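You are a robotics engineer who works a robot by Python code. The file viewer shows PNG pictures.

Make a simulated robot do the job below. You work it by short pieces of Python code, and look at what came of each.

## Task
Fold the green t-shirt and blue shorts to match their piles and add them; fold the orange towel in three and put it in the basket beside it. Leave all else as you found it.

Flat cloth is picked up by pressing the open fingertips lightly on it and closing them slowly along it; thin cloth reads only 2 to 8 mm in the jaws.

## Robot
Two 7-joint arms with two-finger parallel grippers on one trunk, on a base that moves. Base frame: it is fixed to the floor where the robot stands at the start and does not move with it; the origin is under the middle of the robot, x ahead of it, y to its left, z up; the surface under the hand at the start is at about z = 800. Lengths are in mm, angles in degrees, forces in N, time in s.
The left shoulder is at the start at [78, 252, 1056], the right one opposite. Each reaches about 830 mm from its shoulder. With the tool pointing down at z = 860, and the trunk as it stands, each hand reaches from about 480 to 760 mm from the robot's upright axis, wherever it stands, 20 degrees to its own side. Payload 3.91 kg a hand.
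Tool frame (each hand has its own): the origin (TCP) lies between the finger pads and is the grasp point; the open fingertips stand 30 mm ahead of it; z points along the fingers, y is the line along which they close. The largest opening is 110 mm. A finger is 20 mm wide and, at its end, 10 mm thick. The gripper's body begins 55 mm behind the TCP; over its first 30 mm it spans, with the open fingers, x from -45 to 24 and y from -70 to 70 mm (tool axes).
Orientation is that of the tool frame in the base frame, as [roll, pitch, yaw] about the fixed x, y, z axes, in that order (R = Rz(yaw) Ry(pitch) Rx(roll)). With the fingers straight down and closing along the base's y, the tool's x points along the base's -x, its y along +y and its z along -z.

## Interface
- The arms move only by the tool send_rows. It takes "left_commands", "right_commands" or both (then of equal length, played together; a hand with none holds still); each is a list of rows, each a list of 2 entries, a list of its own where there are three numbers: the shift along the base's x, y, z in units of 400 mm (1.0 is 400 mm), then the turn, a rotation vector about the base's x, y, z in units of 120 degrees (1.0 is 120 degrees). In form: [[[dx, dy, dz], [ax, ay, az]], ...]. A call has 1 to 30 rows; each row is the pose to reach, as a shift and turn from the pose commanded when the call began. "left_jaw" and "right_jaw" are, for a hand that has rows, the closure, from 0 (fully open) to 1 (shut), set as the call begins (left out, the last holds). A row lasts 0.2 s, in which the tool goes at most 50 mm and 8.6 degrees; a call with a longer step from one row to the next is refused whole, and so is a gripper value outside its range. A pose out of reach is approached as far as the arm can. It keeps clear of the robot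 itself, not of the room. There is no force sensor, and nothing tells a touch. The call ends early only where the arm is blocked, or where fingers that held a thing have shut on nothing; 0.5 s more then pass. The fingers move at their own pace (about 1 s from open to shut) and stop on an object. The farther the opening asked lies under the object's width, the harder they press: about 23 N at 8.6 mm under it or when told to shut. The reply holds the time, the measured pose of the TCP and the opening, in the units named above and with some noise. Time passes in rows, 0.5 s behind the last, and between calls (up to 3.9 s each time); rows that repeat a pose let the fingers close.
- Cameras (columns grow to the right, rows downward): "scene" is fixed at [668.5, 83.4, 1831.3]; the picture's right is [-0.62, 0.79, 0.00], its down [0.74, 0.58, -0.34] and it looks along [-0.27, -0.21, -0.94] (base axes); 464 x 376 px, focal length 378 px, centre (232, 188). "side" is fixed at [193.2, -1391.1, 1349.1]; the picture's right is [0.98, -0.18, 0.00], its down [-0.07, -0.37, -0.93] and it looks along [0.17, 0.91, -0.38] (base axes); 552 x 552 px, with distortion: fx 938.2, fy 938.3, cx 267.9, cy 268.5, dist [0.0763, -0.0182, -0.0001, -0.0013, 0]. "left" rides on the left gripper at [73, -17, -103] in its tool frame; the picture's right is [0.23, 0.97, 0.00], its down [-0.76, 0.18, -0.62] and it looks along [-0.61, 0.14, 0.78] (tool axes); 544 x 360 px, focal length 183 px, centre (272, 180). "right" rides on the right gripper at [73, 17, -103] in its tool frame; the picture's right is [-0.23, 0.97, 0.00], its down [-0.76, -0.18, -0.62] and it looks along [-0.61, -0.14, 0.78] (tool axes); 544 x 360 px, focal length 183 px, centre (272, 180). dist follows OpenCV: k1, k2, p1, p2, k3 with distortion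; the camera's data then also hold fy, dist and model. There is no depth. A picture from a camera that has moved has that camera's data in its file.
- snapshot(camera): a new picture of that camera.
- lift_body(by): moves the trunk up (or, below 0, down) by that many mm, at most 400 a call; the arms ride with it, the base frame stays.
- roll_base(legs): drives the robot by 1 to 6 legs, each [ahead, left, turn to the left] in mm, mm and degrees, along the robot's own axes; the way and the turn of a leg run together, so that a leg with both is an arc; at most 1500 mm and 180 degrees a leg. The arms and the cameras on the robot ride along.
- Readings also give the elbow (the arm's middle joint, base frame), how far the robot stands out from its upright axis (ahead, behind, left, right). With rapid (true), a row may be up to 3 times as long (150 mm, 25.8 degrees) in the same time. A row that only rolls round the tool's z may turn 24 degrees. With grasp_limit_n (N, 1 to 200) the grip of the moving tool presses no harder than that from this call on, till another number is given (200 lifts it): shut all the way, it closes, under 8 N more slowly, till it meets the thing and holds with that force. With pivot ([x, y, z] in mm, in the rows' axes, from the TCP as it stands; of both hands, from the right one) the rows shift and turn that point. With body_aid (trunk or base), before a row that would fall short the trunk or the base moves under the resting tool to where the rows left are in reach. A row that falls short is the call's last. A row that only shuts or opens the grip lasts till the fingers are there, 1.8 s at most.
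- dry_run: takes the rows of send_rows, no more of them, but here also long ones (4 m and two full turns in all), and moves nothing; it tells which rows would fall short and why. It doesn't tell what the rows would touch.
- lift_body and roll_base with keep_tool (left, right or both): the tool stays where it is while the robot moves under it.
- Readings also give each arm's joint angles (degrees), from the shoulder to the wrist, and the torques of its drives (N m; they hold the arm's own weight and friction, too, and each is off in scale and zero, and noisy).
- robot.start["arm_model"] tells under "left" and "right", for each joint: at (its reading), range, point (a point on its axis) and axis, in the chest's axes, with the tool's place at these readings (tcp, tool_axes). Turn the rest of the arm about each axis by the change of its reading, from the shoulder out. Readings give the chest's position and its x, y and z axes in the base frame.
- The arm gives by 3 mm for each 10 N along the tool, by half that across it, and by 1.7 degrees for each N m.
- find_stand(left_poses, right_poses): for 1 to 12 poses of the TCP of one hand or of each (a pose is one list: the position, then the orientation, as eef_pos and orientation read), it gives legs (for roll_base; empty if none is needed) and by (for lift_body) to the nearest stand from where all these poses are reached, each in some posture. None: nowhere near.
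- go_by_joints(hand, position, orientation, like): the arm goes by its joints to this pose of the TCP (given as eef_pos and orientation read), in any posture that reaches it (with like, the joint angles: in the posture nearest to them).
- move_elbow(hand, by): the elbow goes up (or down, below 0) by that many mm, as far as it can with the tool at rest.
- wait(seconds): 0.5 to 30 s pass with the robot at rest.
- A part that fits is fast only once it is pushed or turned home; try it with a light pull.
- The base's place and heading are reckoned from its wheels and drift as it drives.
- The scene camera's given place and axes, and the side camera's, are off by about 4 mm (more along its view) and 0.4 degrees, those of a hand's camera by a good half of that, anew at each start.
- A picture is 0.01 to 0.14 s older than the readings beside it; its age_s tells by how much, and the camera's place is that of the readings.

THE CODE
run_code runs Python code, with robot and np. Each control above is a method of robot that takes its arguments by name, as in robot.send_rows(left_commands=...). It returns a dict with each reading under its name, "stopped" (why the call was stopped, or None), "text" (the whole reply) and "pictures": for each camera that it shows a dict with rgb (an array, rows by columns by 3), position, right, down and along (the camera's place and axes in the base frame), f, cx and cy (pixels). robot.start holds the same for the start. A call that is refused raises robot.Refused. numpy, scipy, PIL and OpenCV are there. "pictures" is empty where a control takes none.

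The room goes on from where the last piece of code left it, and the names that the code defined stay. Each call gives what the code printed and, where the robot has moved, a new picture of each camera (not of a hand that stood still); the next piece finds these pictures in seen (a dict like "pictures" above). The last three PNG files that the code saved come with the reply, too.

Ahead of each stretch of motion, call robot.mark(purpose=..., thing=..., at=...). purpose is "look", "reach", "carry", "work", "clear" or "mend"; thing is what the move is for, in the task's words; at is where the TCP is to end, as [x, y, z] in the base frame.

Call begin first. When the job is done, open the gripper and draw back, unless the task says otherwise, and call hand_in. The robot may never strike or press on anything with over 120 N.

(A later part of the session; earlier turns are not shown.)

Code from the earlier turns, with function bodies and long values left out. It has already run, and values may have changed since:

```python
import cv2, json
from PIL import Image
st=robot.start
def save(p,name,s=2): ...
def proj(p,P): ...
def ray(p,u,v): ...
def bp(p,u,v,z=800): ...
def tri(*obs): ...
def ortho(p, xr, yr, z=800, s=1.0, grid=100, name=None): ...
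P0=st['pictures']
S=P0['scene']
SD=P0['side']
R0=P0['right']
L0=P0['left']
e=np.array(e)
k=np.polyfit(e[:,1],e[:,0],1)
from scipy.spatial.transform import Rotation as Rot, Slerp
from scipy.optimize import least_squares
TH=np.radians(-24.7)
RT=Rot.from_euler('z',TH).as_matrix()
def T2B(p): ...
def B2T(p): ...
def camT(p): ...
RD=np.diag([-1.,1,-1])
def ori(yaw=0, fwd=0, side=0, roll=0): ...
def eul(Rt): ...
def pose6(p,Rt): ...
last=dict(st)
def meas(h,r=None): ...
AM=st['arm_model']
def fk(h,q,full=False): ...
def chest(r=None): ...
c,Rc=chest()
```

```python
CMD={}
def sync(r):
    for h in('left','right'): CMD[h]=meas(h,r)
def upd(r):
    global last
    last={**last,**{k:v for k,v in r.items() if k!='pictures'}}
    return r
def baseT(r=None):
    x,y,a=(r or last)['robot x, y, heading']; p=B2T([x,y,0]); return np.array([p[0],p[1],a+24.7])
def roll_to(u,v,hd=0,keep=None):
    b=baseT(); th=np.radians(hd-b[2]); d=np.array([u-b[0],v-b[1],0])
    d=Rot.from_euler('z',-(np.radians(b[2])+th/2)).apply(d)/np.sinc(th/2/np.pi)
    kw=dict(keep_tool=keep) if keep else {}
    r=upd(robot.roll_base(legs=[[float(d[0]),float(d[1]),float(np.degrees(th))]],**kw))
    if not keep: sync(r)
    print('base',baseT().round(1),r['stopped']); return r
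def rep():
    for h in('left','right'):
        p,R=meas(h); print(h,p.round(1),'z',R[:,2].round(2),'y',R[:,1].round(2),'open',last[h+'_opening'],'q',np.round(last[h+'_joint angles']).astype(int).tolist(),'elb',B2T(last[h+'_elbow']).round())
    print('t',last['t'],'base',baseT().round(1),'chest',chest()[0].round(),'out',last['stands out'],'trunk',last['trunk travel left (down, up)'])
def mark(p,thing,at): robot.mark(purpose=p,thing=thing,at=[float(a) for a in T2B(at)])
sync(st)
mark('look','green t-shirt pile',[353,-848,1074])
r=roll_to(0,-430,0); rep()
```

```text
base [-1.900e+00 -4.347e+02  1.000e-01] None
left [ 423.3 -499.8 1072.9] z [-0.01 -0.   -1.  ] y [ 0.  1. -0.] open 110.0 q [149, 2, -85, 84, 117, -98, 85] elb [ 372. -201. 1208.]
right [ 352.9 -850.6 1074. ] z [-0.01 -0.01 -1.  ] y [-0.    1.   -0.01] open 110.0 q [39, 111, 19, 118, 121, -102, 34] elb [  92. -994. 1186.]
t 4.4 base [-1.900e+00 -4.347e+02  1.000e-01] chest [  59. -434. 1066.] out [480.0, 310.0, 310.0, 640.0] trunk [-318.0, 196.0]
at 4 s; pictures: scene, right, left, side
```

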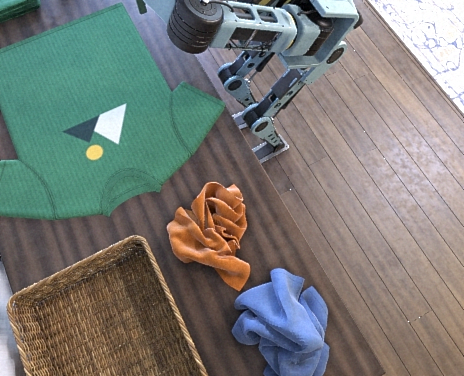

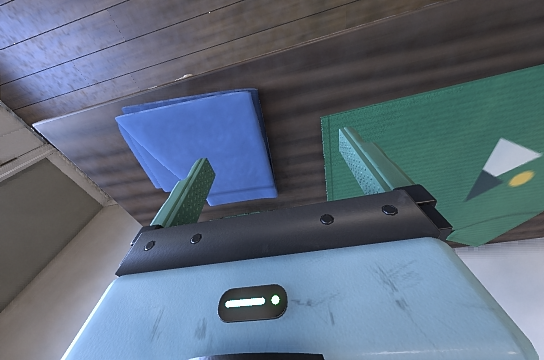

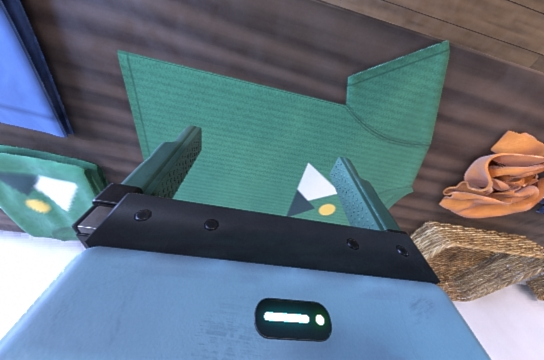

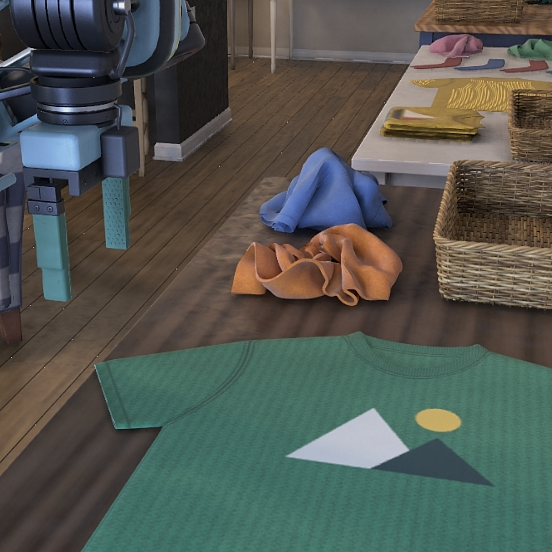

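```python
P1=dict(seen)
save(P1['left'],'a.png',3); save(P1['right'],'b.png',3)
a=ortho(camT(P1['right']),(200,1100),(-1600,-600),z=820,s=.9)
b=ortho(camT(P1['left']),(200,1100),(-1400,-600),z=840,s=.9)
Image.fromarray(np.hstack([a,b])).save('c.png')
```

```text
at 4 s; pictures: a.png, b.png, c.png
```

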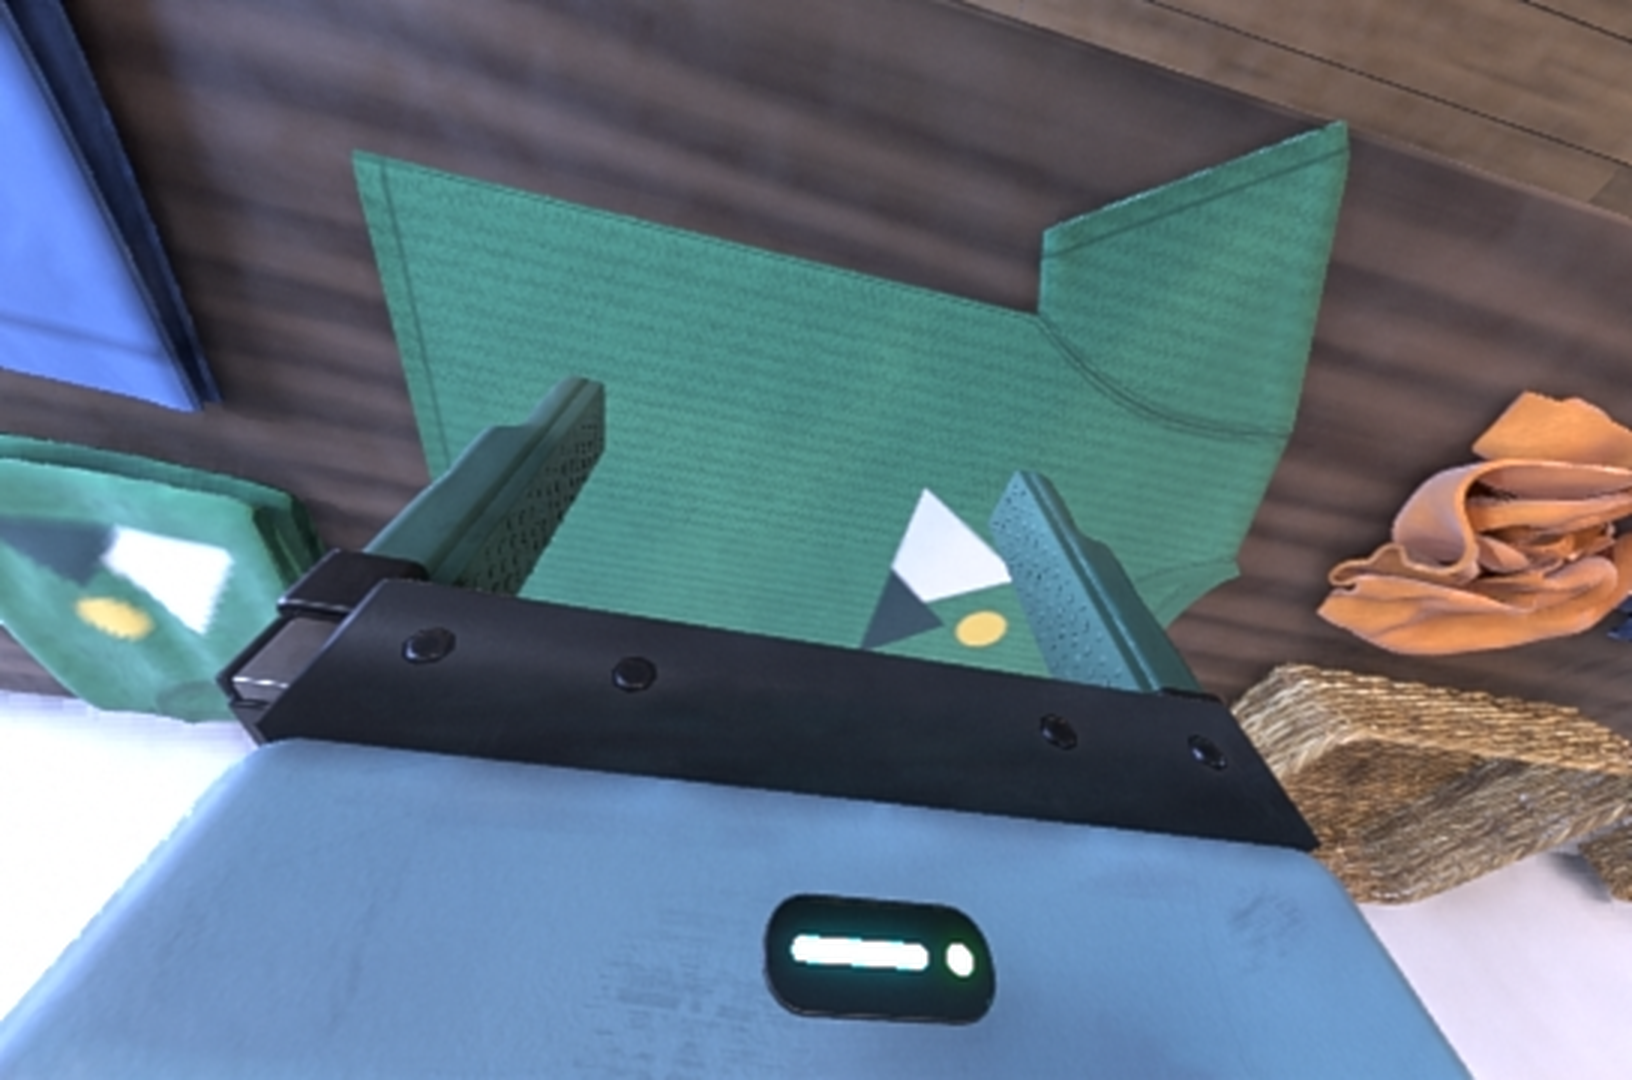

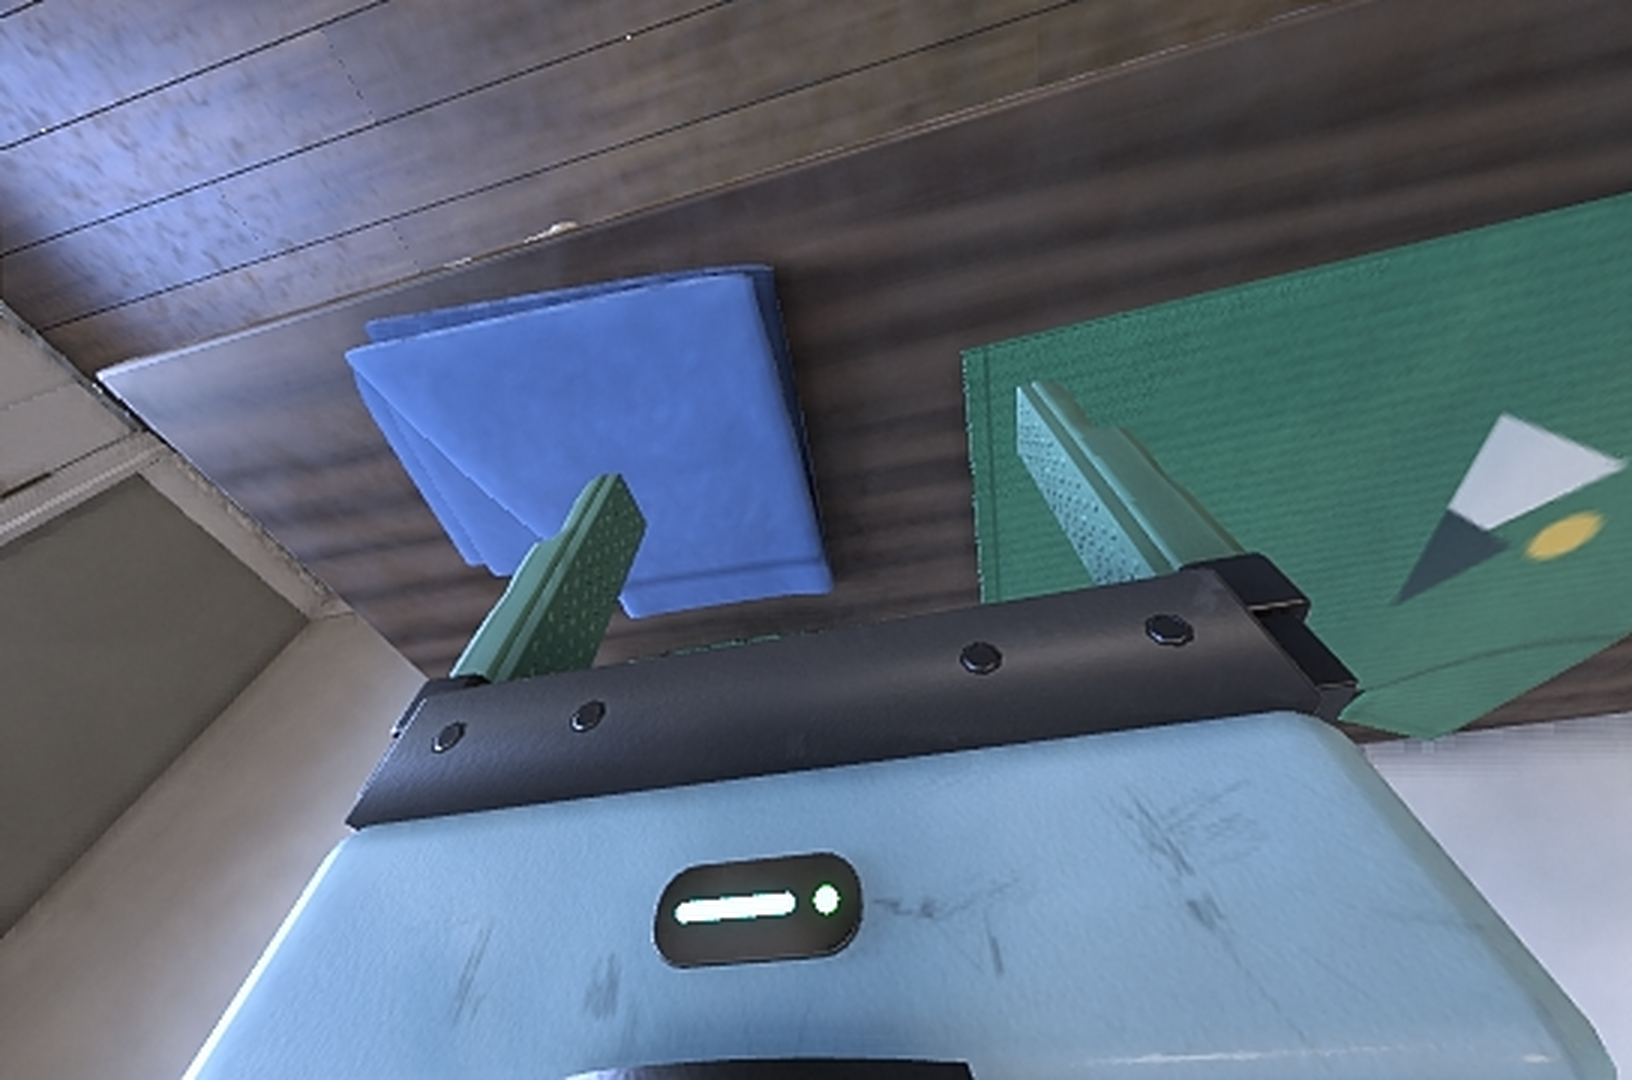

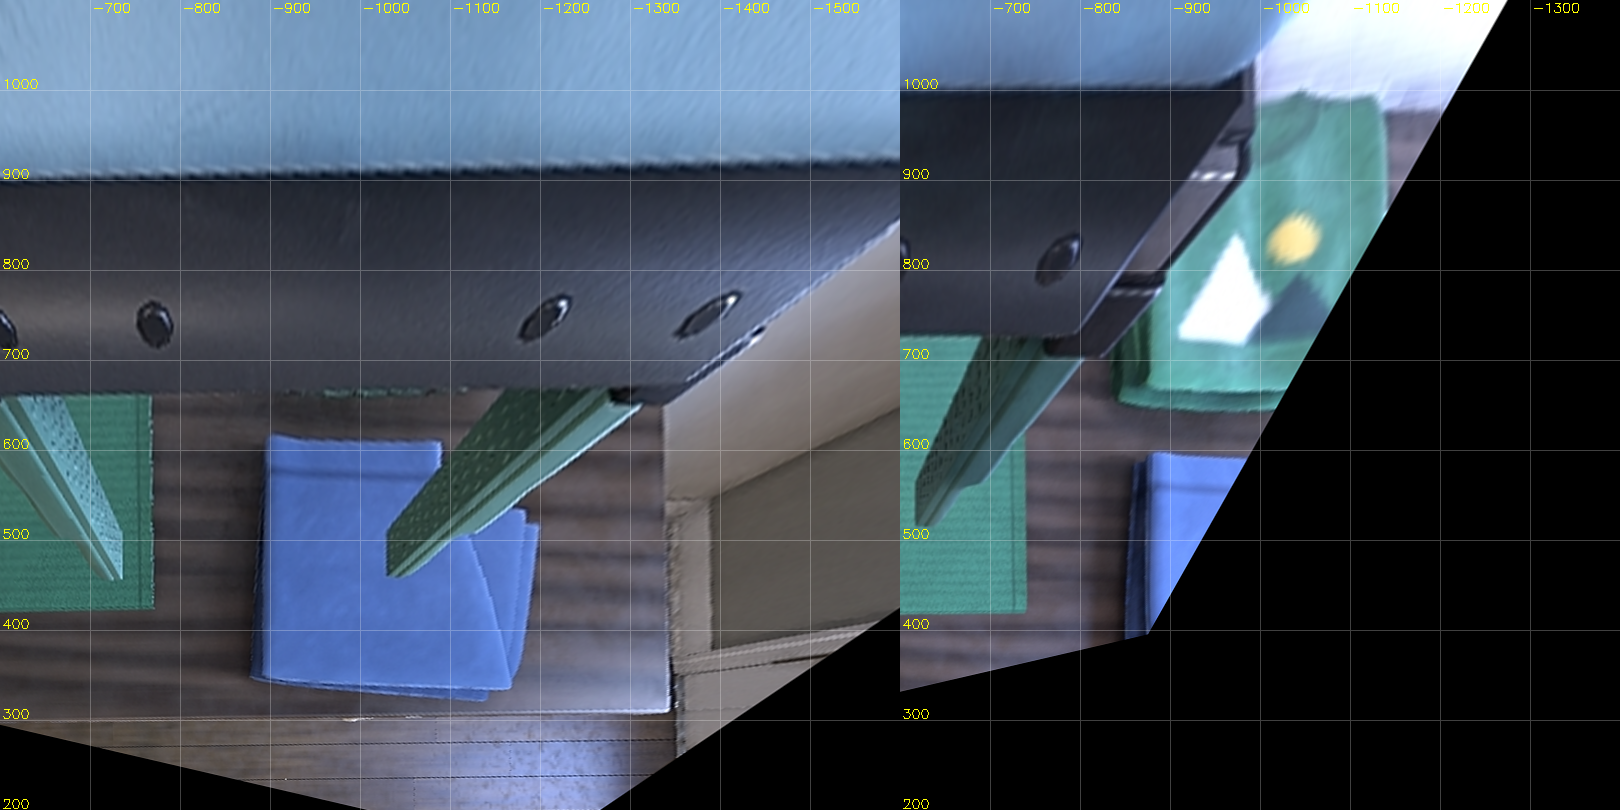

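```python
im=P1['scene']['rgb'][0:190,150:400]
save(im,'a.png',6)
print(robot.start['text'][:1500])
print([m for m in dir(robot) if not m.startswith('_')])
```

```text
t: 0.0
left_eef_pos: [424.6, -68.1, 1073.0]
left_orientation: [-179.9, -0.4, 179.6]
left_opening: 110.0
left_joint angles: [149.3, 1.6, -85.0, 84.0, 116.6, -97.9, 85.0]
left_joint torques: [17.95, 4.32, 7.3, -2.0, -0.11, 0.19, -0.09]
left_elbow: [375.1, 231.9, 1208.0]
right_eef_pos: [352.9, -418.3, 1073.9]
right_orientation: [-179.7, -0.3, 179.8]
right_opening: 110.0
right_joint angles: [39.4, 111.0, 19.2, 117.7, 121.2, -102.2, 33.5]
right_joint torques: [5.96, 12.03, 6.95, -4.0, -0.03, 0.08, -0.02]
right_elbow: [91.0, -559.0, 1185.9]
trunk travel left (down, up): [-318.0, 196.0]
robot x, y, heading: [-0.1, 0.1, -0.0]
stands out: [480.0, 310.0, 310.0, 640.0]
chest position: [61.2, -0.2, 1066.4]
chest axes: [[0.842, 0.0, -0.5395], [0.0, 1.0, 0.0], [0.5395, 0.0, 0.842]]
['Refused', 'start']
at 4 s; pictures: a.png
```

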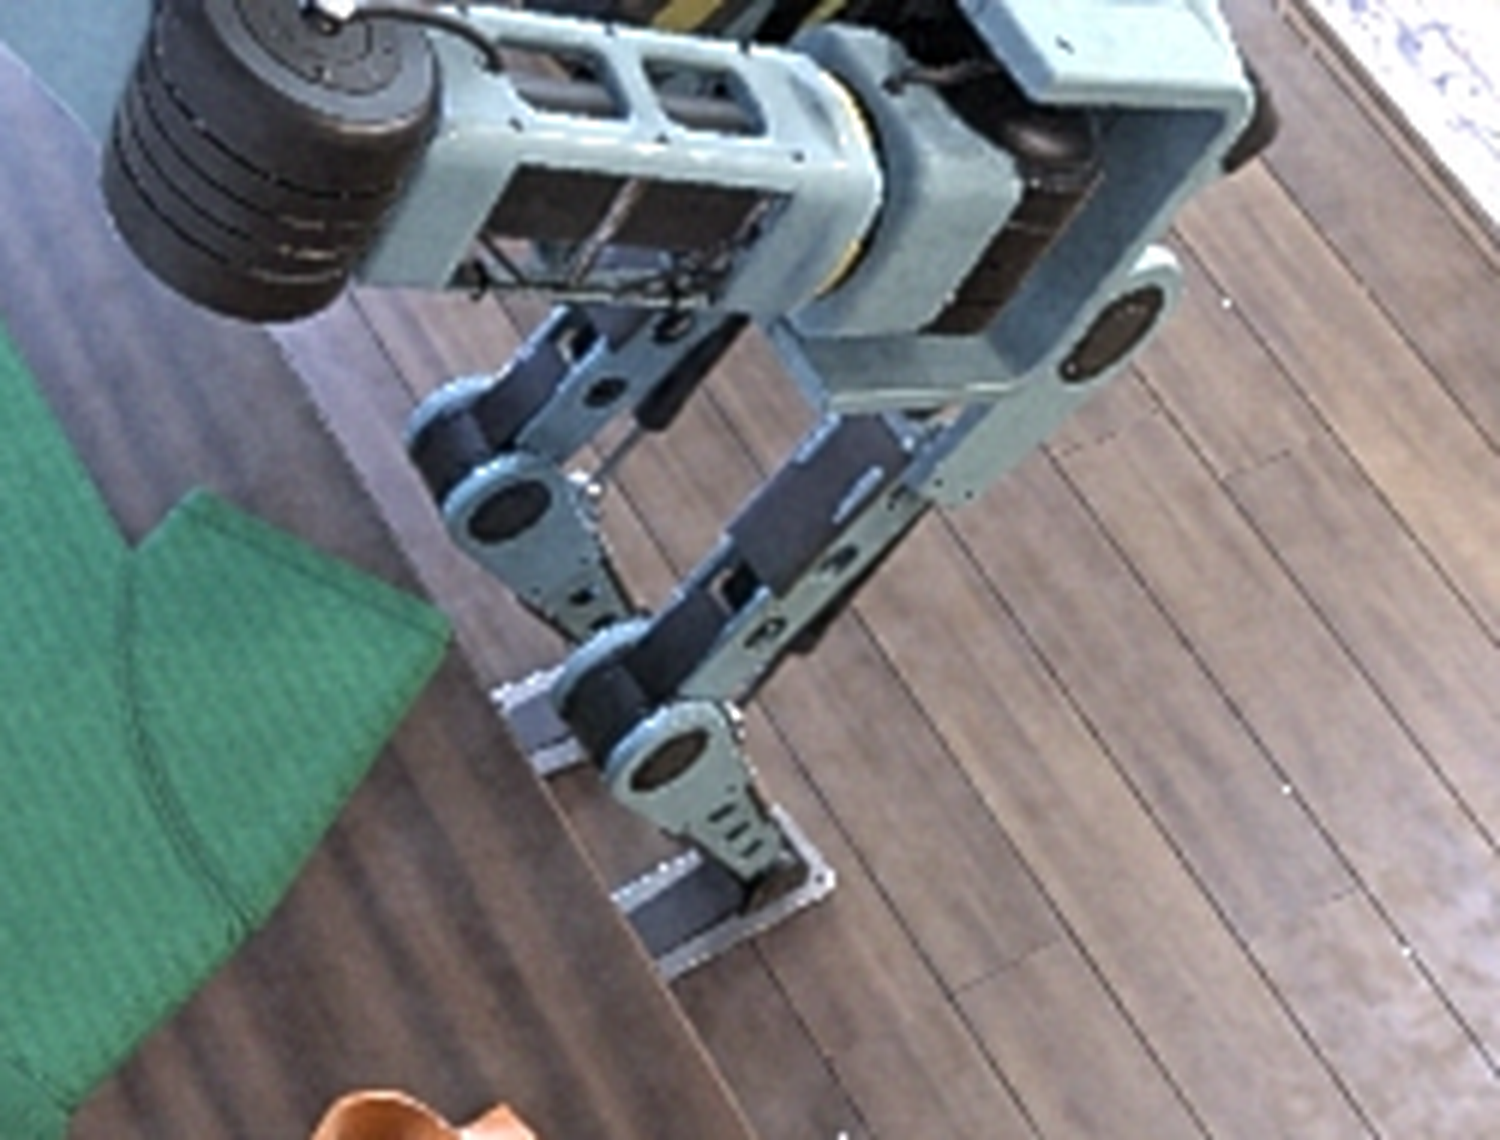

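```python
np.set_printoptions(suppress=True,precision=1,linewidth=160)
St=camT(P1['scene'])
def atv(p,u,v,vv):
    d=ray(p,u,v); return p['position']+d*(vv-p['position'][1])/d[1]
print('heel',bp(St,835/6+150,880/6,10),bp(St,775/6+150,805/6,10), bp(St,540/6+150,775/6,10),bp(St,495/6+150,700/6,10))
print('toe at start', bp(S,(965)/3,700/3,10),bp(S,910/3,675/3,10))
for off in(130,150,170):
  for nm,(a,b) in dict(hip=(1115,330),knee=(668,760),kneefront=(605,775),ankle=(775,885)).items():
    print(off,nm,atv(St,a/6+150,b/6,-434+off))
for off in(-50,-70):print('rknee',atv(St,510/6+150,510/6,-434+off))
for off in(250,280,310):
  print('chest corners',off,atv(St,825/6+150,410/6,-434+off),atv(St,1035/6+150,385/6,-434+off),atv(St,1245/6+150,100/6,-434+off),atv(St,1035/6+150,100/6,-434+off))
```

```text
heel [-104.9 -295.5   10. ] [ -94.5 -384.7   10. ] [  79.4 -508.3   10. ] [  80.1 -595.7   10. ]
toe at start [ 68.1 172.2  10. ] [88.9 77.6 10. ]
130 hip [-200.5 -304.   676.9]
130 knee [  89.8 -304.   374.3]
130 kneefront [ 142.8 -304.   396.4]
130 ankle [ -44.3 -304.    41.4]
150 hip [-177.  -284.   711.9]
150 knee [ 104.5 -284.   418.6]
150 kneefront [ 155.8 -284.   439.9]
150 ankle [ -25.6 -284.    95.7]
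170 hip [-153.6 -264.   746.9]
170 knee [ 119.1 -264.   462.8]
170 kneefront [ 168.9 -264.   483.4]
170 ankle [  -6.8 -264.   150.1]
rknee [ 126.4 -484.   474.5]
rknee [ 115.8 -504.   442.2]
chest corners 250 [ 116.4 -184.   929.1] [ -17.  -184.   869.1] [ -86.2 -184.  1026.9] [  40.6 -184.  1086.7]
chest corners 280 [ 141.8 -154.   979.3] [  15.8 -154.   922.7] [ -49.5 -154.  1071.7] [  70.2 -154.  1128.1]
chest corners 310 [ 167.2 -124.  1029.5] [  48.6 -124.   976.2] [ -12.9 -124.  1116.4] [  99.8 -124.  1169.5]
at 4 s; pictures: none, as the robot has not moved
```

```python
from scipy.interpolate import PchipInterpolator
def dense(start,wps,n=400,smooth=True):
    P=np.array([start[0]]+[np.asarray(w[0],float) for w in wps]); Rs=[start[1]]
    for w in wps: Rs.append(Rs[-1] if (len(w)<2 or w[1] is None) else w[1])
    return P,Rot.from_matrix(np.array(Rs))
def build(L=None,R=None,step=45,astep=8,ease=True,smooth=True,hold=0,start=None,pre=0):
    start=start or CMD
    H={h:dense(start[h],w) for h,w in(('left',L),('right',R)) if w}
    m=len(next(iter(H.values()))[0]); assert all(len(v[0])==m for v in H.values())
    seg=np.zeros(m-1)
    for P,Q in H.values():
        seg=np.maximum(seg,np.maximum(np.linalg.norm(np.diff(P,axis=0),axis=1)/step,np.degrees((Q[1:]*Q[:-1].inv()).magnitude())/astep))
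    k=np.r_[0,np.cumsum(np.maximum(seg,1e-3))]; s=np.linspace(0,k[-1],1500); s[-1]=k[-1]
    D={};c=np.zeros(len(s)-1)
    for h,(P,Q) in H.items():
        f=PchipInterpolator(k,P) if smooth and m>2 else (lambda x,P=P:np.stack([np.interp(x,k,P[:,i]) for i in range(3)],-1))
        g=Slerp(k,Q); D[h]=(f,g); p=f(s);q=g(s)
        c=np.maximum(c,np.maximum(np.linalg.norm(np.diff(p,axis=0),axis=1)/step,np.degrees((q[1:]*q[:-1].inv()).magnitude())/astep))
    C=np.r_[0,np.cumsum(c+1e-9)]; tot=C[-1]
    n=max(1,int(np.ceil(tot)))
    while True:
        w=np.ones(n)
        if ease and n>=4: w[0]=.55;w[-1]=.4;w[-2]=.8
        if w.sum()>=tot: break
        n+=1
    ss=np.clip(np.interp(np.cumsum(w)/w.sum()*tot,C,s),0,k[-1]); ss=np.r_[[0]*pre,ss,[k[-1]]*hold]
    return {h:list(zip(f(ss),g(ss).as_matrix())) for h,(f,g) in D.items()}
def torows(h,poses,start=None):
    p0,R0_=(start or CMD)[h]
    return [[(T2B(p-p0)/400).tolist(),(T2B(Rot.from_matrix(R@R0_.T).as_rotvec(degrees=True))/120).tolist()] for p,R in poses]
def dry(tr):
    n=len(next(iter(tr.values())));idx=np.unique(np.linspace(0,n-1,min(n,30)).round().astype(int))
    r=robot.dry_run(**{h+'_commands':torows(h,[v[i] for i in idx]) for h,v in tr.items()})
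    print(n,'rows:',r['text']); return r
def play(tr,lo=None,ro=None,**kw):
    n=len(next(iter(tr.values())));nc=int(np.ceil(n/30));b=np.linspace(0,n,nc+1).round().astype(int)
    for i in range(nc):
        a={h+'_commands':torows(h,v[b[i]:b[i+1]]) for h,v in tr.items()}
        if i==0:
            if lo is not None:a['left_jaw']=float(1-lo/110)
            if ro is not None:a['right_jaw']=float(1-ro/110)
        r=upd(robot.send_rows(**a,**kw))
        bad=False
        for h,v in tr.items():
            CMD[h]=v[b[i+1]-1]; e=meas(h)[0]-CMD[h][0]
            ea=np.degrees(Rot.from_matrix(meas(h)[1]@CMD[h][1].T).magnitude())
            print(h,'at',meas(h)[0],'err',e,'ang %.1f'%ea,'open',r[h+'_opening'])
            if np.linalg.norm(e)>15: bad=True
        if r['stopped'] or bad:
            print('STOPPED',r['stopped'],r['text'][-500:]); sync(r); raise RuntimeError('stopped')
    return r
def go(L=None,R=None,lo=None,ro=None,kw={},**k): return play(build(L,R,**k),lo,ro,**kw)
def jaws(lo=None,ro=None,n=1,**kw):
    tr={h:[CMD[h]]*n for h,o in(('left',lo),('right',ro)) if o is not None}
    return play(tr,lo,ro,**kw)
def ik(h,p,R,q0,ch=None,w=0.02):
    c,Rc=ch or chest(); pl=Rc.T@(np.asarray(p)-c);Rl=Rc.T@R; rg=np.array(AM[h]['range'])
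    def f(q):
        P,Q=fk(h,q); return np.r_[P-pl,Rot.from_matrix(Q@Rl.T).as_rotvec()*200,w*(q-q0)]
    s=least_squares(f,np.clip(q0,rg[:,0]+3.1,rg[:,1]-3.1),bounds=(rg[:,0]+3,rg[:,1]-3),max_nfev=40)
    return s.x,np.linalg.norm(s.fun[:6])
def tip(p,R): return (np.asarray(p,float)-30*R[:,2],R)   # fingertip position -> TCP pose
def O(roll=0,fwd=0,side=0,yaw=0): return ori(yaw,fwd,side,roll)
Lw=[tip([537,-110,950],O(-90)),tip([537,-110,800],O(-90)),tip([560,-110,1000],O(-90,20)),tip([480,-110,1250],O(-90,50)),tip([330,-110,1350],O(-90,70)),tip([500,-110,1130],O(-90,45)),tip([800,-110,810],O(-90,25))]
Rw=[tip([537,-755,950],O(90)),tip([537,-755,800],O(90)),tip([560,-755,1000],O(90,20)),tip([480,-755,1250],O(90,50)),tip([330,-755,1350],O(90,70)),tip([500,-755,1130],O(90,45)),tip([800,-755,810],O(90,25))]
tr=build(Lw,Rw); r=dry(tr); print(r.keys())
```

```text
48 rows: right hand would fall short: row 30 (row 30: joint 2 at its end (1 is at the shoulder); short by 45.0 mm and 2.0 degrees; another posture of the arm reaches the last pose; with body_aid the robot looks for a place from which the rows are in reach)
dict_keys(['stopped', 'text', 'right hand would fall short', 'pictures'])
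at 4 s; pictures: scene, side
```

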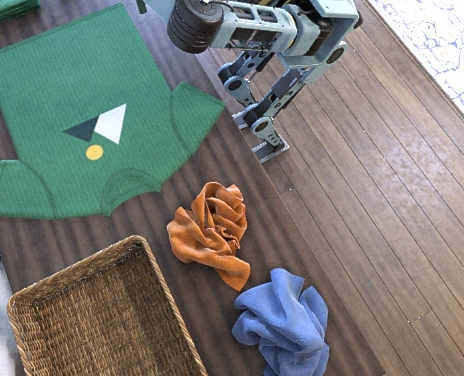

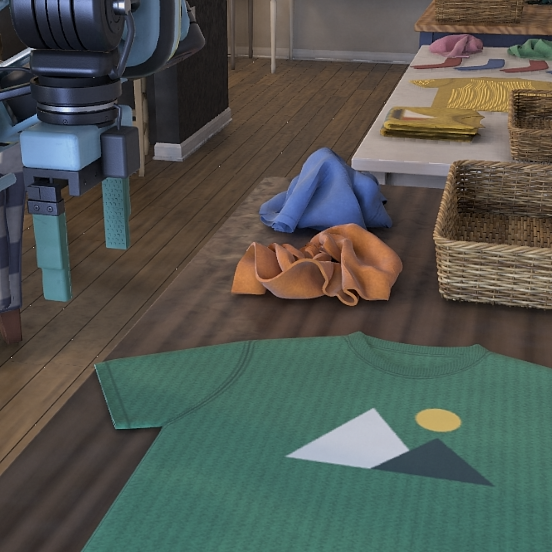

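```python
Lw=[tip([537,-110,960],O(-90))]
Rw=[([620,-930,1110],O(0,20,0,0))]
tr=build(Lw,Rw)
mark('look','green t-shirt pile',Rw[0][0])
r=play(tr,lo=45); rep()
P2=dict(r['pictures'])
save(P2['right'],'a.png',2)
ortho(camT(P2['right']),(550,1100),(-1300,-750),z=850,s=1.6,grid=50,name='b.png')
```

```text
left at [ 536.8 -110.1  990.1] err [-0.2 -0.1  0.1] ang 0.2 open 45.4
right at [ 620.7 -930.4 1110.6] err [ 0.7 -0.4  0.6] ang 0.1 open 110.0
left [ 536.8 -110.1  990.1] z [-0. -0. -1.] y [ 1. -0. -0.] open 45.4 q [134, 53, -86, 93, 98, -103, -49] elb [ 294.   66. 1105.]
right [ 620.7 -930.4 1110.6] z [ 0.3  0.  -0.9] y [-0.  1.  0.] open 110.0 q [-6, 135, 36, 60, 125, -77, 0] elb [ 253. -908. 1234.]
t 7.4 base [  -2.  -434.9    0.1] chest [  59. -434. 1067.] out [640.0, 310.0, 570.0, 560.0] trunk [-318.0, 196.0]
Traceback (most recent call last):
  File "code10", line 8, in <module>
    save(P2['right'],'a.png',2)
         ~~^^^^^^^^^
KeyError: 'right'
at 7 s; pictures: scene, right, left, side
```

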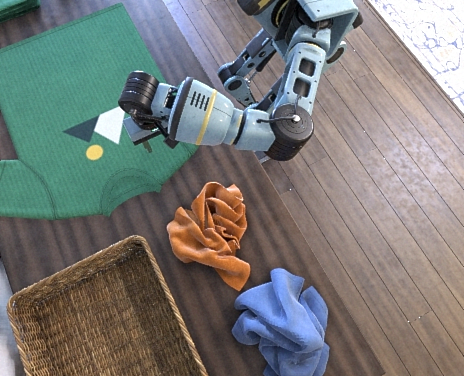

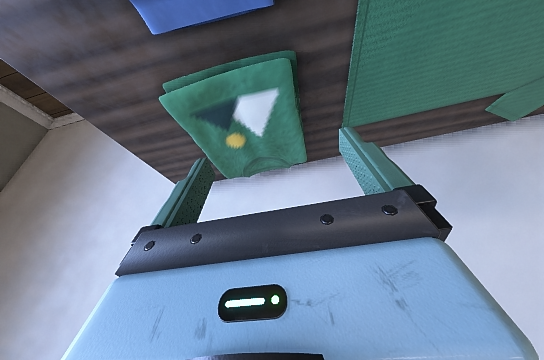

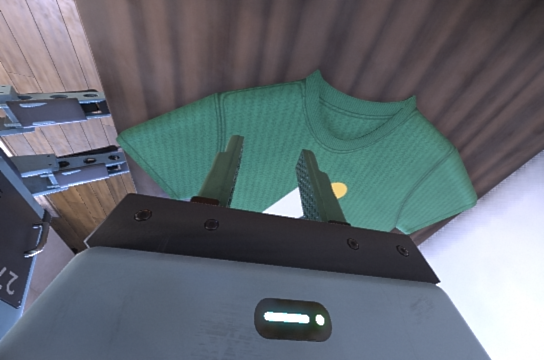

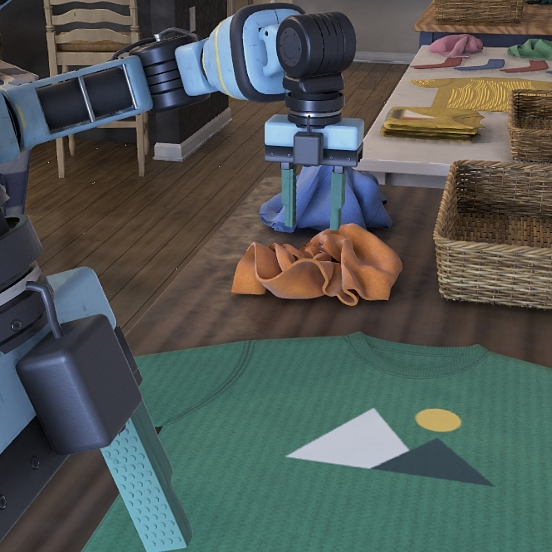

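```python
P2=dict(seen)
def crop(p,u0,v0,u1,v1,s,name,tick=20):
    im=Image.fromarray((p['rgb'] if isinstance(p,dict) else p)[v0:v1,u0:u1]).resize(((u1-u0)*s,(v1-v0)*s),Image.BICUBIC); a=np.array(im)
    for u in range(-(-u0//tick)*tick,u1,tick):
        cv2.line(a,((u-u0)*s,0),((u-u0)*s,8),(255,255,0),1);cv2.putText(a,str(u),((u-u0)*s+2,20),0,.4,(255,255,0),1)
    for v in range(-(-v0//tick)*tick,v1,tick):
        cv2.line(a,(0,(v-v0)*s),(8,(v-v0)*s),(255,255,0),1);cv2.putText(a,str(v),(10,(v-v0)*s+4),0,.4,(255,255,0),1)
    if name: Image.fromarray(a).save(name)
    return a
Rt=camT(P2['right']);L1=camT(P1['left'])
print(tri((Rt,235.5,141),(L1,113/3,618/3)),tri((Rt,279,88),(L1,232/3,550/3)),tri((Rt,258,137),(L1,203/3,635/3)))
crop(Rt,140,20,330,200,5,'a.png')
ortho(Rt,(550,1100),(-1300,-750),z=850,s=1.6,grid=50,name='b.png')
```

```text
(array([  852.3, -1059. ,   828.1]), [0.8742026221519101, 0.8742026221518825]) (array([ 736.5, -918.8,  828.8]), [0.5621239353190697, 0.5621239353190443]) (array([ 867.1, -999. ,  819.7]), [1.9096819292053993, 1.9096819292055425])
at 7 s; pictures: a.png, b.png
```

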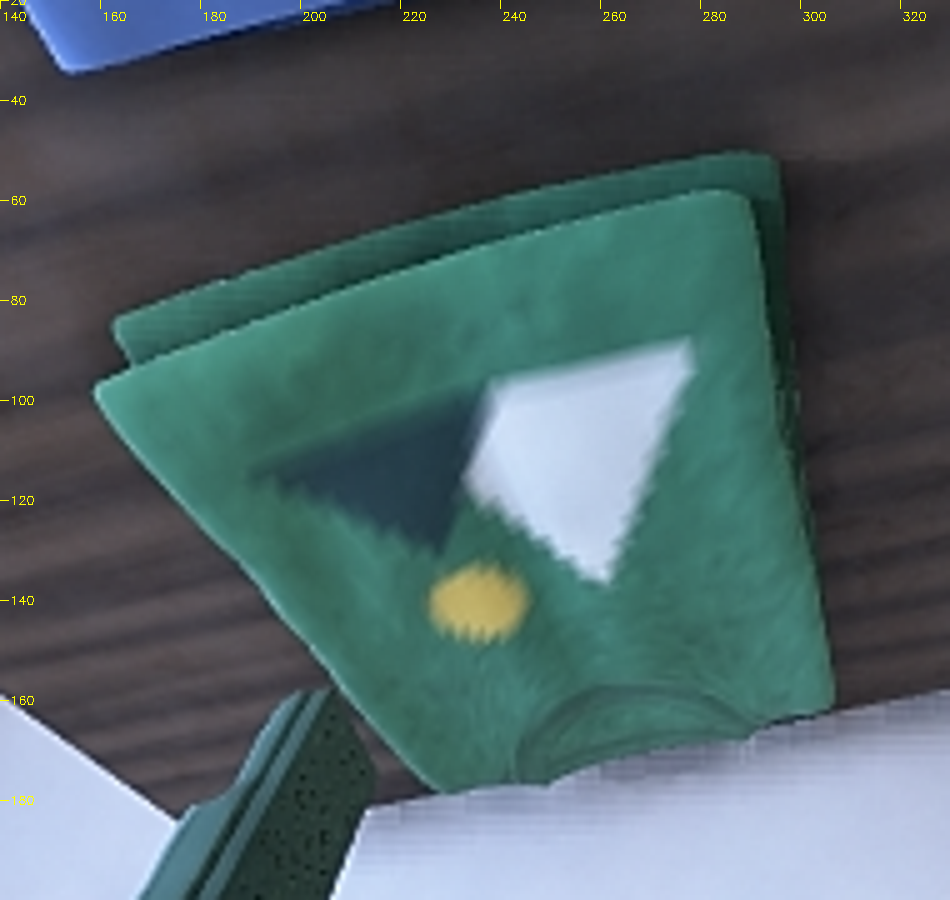

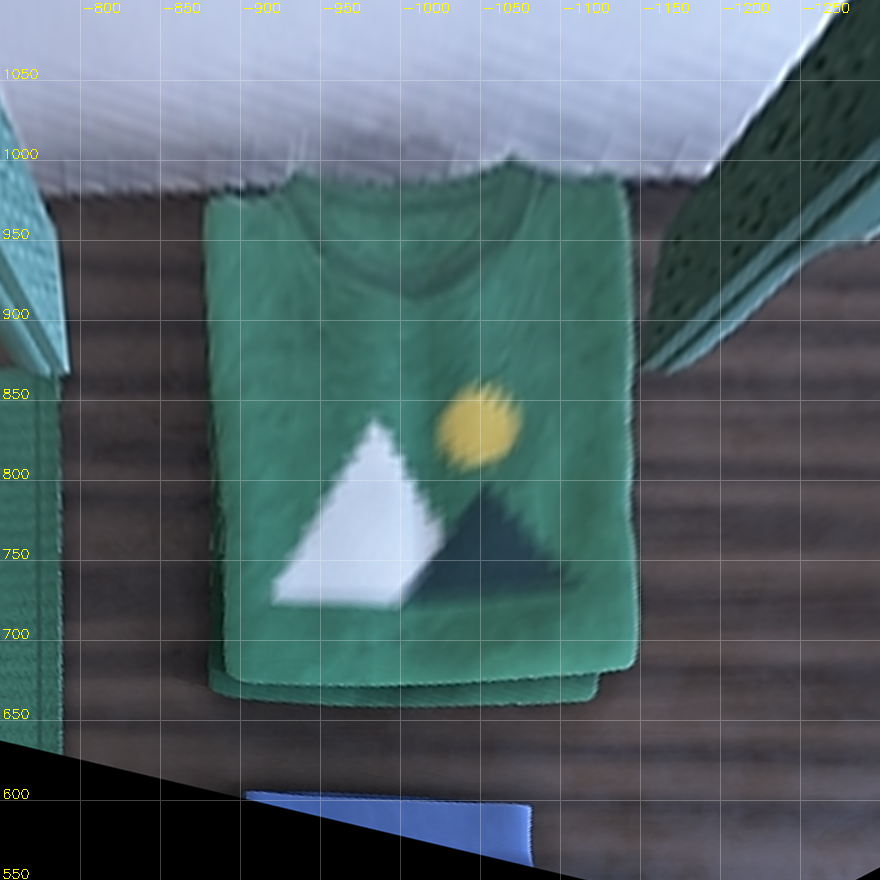

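```python
a=ortho(camT(P2['left']),(280,1080),(-400,0),z=802,s=1.1,grid=50)
b=ortho(camT(P1['left']),(280,1080),(-850,0),z=802,s=1.1,grid=50)
Image.fromarray(np.hstack([a,b])).save('a.png')
S0=camT(P0['scene'])
# chest top corners by symmetry
def f(x):
    return np.r_[proj(P0['scene'],[x[0],-x[1],x[2]])-np.array([712,150])/3,proj(P0['scene'],[x[0],x[1],x[2]])-np.array([1140,505])/3]
s=least_squares(f,[200,150,1200]);print(s.x,s.fun)
```

```text
[ 419.6  113.  1433.1] [-6.2  9.6  5.6 -8.7]
at 7 s; pictures: a.png
```

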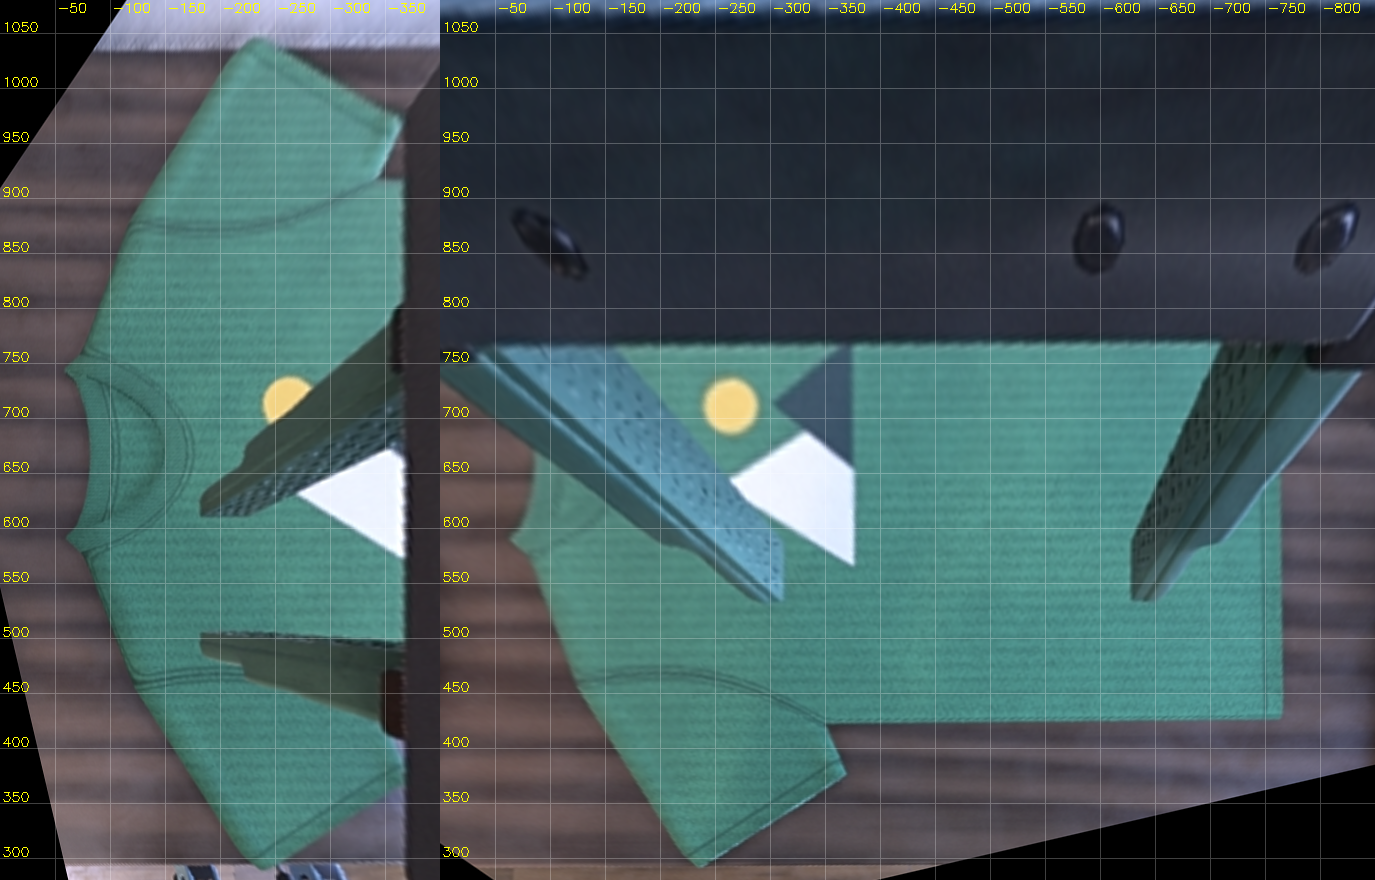

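```python
Lw=[tip([535,-114,890],O(-90)),tip([533,-115,812],O(-90))]
Rw=[tip([540,-770,900],O(90)),tip([535,-752,812],O(90))]
tr=build(Lw,Rw)
mark('reach','green t-shirt',Lw[-1][0])
r=play(tr,ro=45); rep()
print(last['left_joint torques'],last['right_joint torques'])
```

```text
left at [ 532.1 -115.7  841.4] err [-0.9 -0.7 -0.6] ang 0.2 open 45.4
right at [ 535.4 -752.6  841.9] err [ 0.4 -0.6 -0.1] ang 0.2 open 45.1
left [ 532.1 -115.7  841.4] z [ 0. -0. -1.] y [1. 0. 0.] open 45.4 q [120, 55, -91, 99, 88, -87, -46] elb [ 289.   73. 1049.]
right [ 535.4 -752.6  841.9] z [ 0. -0. -1.] y [-1.  0. -0.] open 45.1 q [-26, 135, 40, 98, 110, -62, -50] elb [ 304. -906. 1168.]
t 10.8 base [  -2.  -434.9    0.1] chest [  59. -435. 1069.] out [590.0, 310.0, 580.0, 550.0] trunk [-318.0, 196.0]
[18.97, 1.27, 8.53, 1.11, -0.13, 0.21, 0.0] [15.68, 4.04, 7.34, -3.69, -0.05, 0.14, 0.0]
at 11 s; pictures: scene, right, left, side
```

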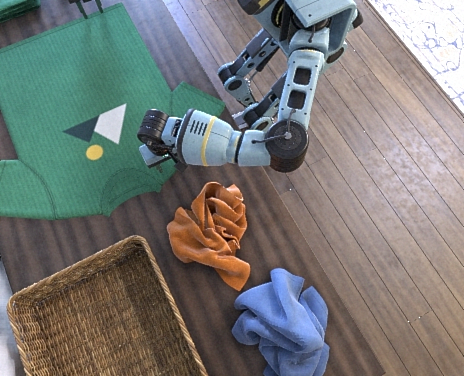

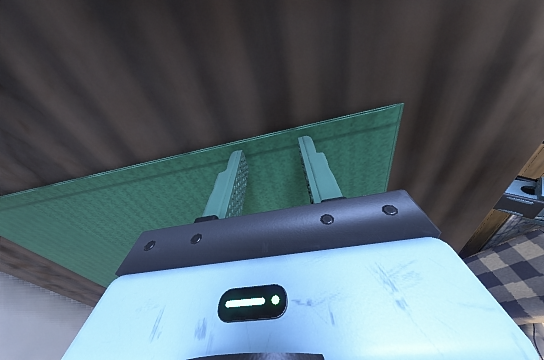

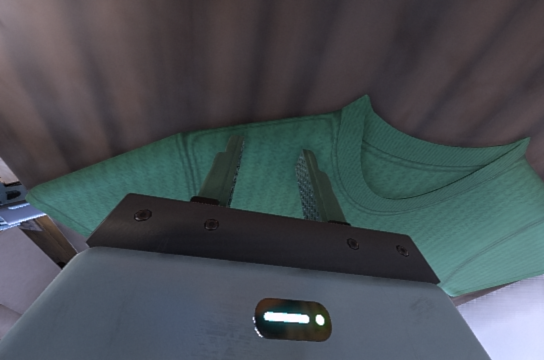

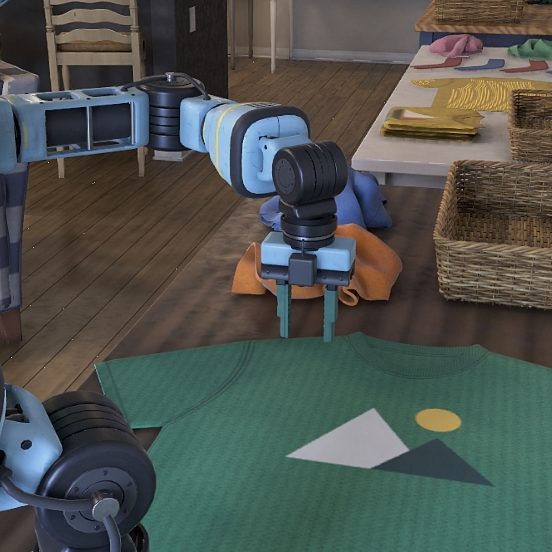

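```python
P3=dict(seen)
def fing(h,pose=None,op=None):
    p,R=pose or meas(h);op=last[h+'_opening'] if op is None else op
    return [np.array([p+R@np.array([x,s*y,30]) for x,y in((-10,op/2),(10,op/2),(10,op/2+10),(-10,op/2+10))]) for s in(-1,1)]
def orthoF(p,xr,yr,z=802,s=3,grid=20,hands=(),pts=()):
    im=ortho(camT(p),xr,yr,z=z,s=s,grid=grid)
    for h in hands:
        for q in (fing(h) if isinstance(h,str) else fing(*h)):
            cv2.polylines(im,[np.array([[(yr[1]-a[1])*s,(xr[1]-a[0])*s] for a in q]).astype(np.int32)],True,(255,0,0),1)
    for a in pts: cv2.circle(im,(int((yr[1]-a[1])*s),int((xr[1]-a[0])*s)),4,(255,0,0),1)
    return im
a=orthoF(P3['left'],(400,660),(-180,-40),hands=['left'],s=2.5);b=orthoF(P3['right'],(400,660),(-820,-680),hands=['right'],s=2.5)
c=crop(P3['right'],220,80,420,210,5,None)
Image.fromarray(np.hstack([a,b,c])).save('a.png')
```

```text
at 11 s; pictures: a.png
```

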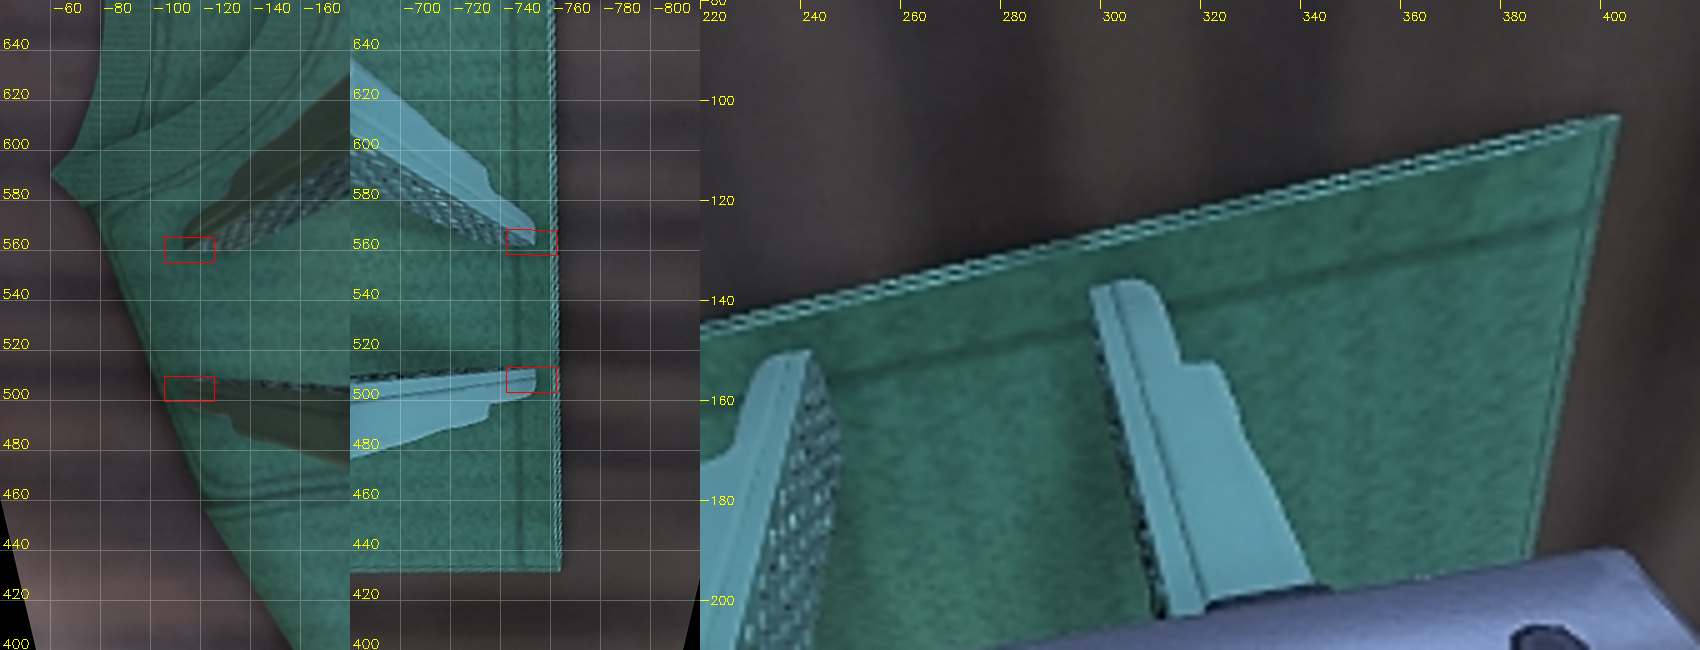

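```python
def jac(h,r=None):
    r=r or last;q=np.array(r[h+'_joint angles']);c,Rc=chest(r);P,R=fk(h,q);J=np.zeros((3,7))
    for i in range(7):
        d=q.copy();d[i]+=.1;J[:,i]=Rc@(fk(h,d)[0]-P)/np.radians(.1)/1000
    return J
def force(h,ref):
    dt=np.array(last[h+'_joint torques'])-np.array(ref[h+'_joint torques'])
    return -np.linalg.lstsq(jac(h).T,dt,rcond=None)[0]
ref=dict(last)
go([tip([532,-118,800],O(-90))],[tip([542,-748,800],O(90))],step=7)
print(force('left',ref),force('right',ref))
```

```text
left at [ 531.5 -118.3  830.4] err [-0.5 -0.3  0.4] ang 0.3 open 45.4
right at [ 541.6 -748.6  833.1] err [-0.4 -0.6  3.1] ang 0.1 open 45.2
[-0.2  1.1  2. ] [ 0.1 -0.7  4.6]
at 12 s; pictures: scene, right, left, side
```

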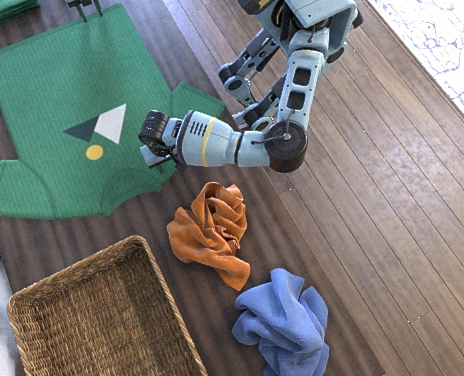

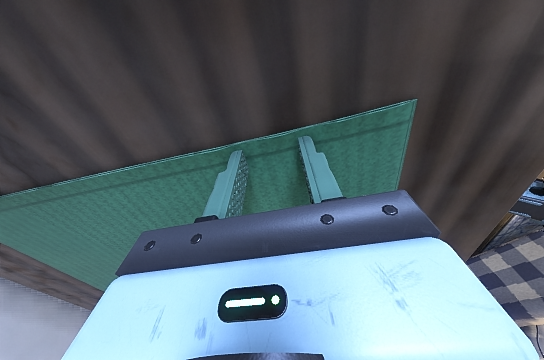

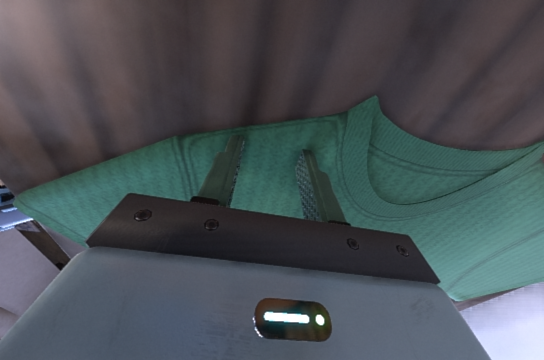

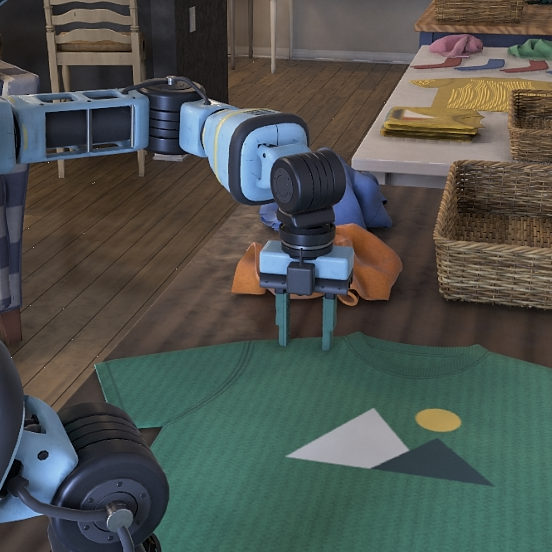

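```python
go([tip([532,-118,797.5],O(-90))],step=7)
print(force('left',ref))
t0=last['t']
jaws(0,0,grasp_limit_n=22); print(last['t']-t0)
```

```text
left at [ 531.4 -118.5  829.9] err [-0.6 -0.5  2.4] ang 0.3 open 45.4
[ 0.7 -0.2  6.1]
left at [ 531.7 -119.1  830.3] err [-0.3 -1.1  2.8] ang 0.4 open 4.6
right at [ 542.1 -748.   833. ] err [ 0.1 -0.   3. ] ang 0.2 open 8.0
5.199999999999999
at 17 s; pictures: scene, right, left, side
```

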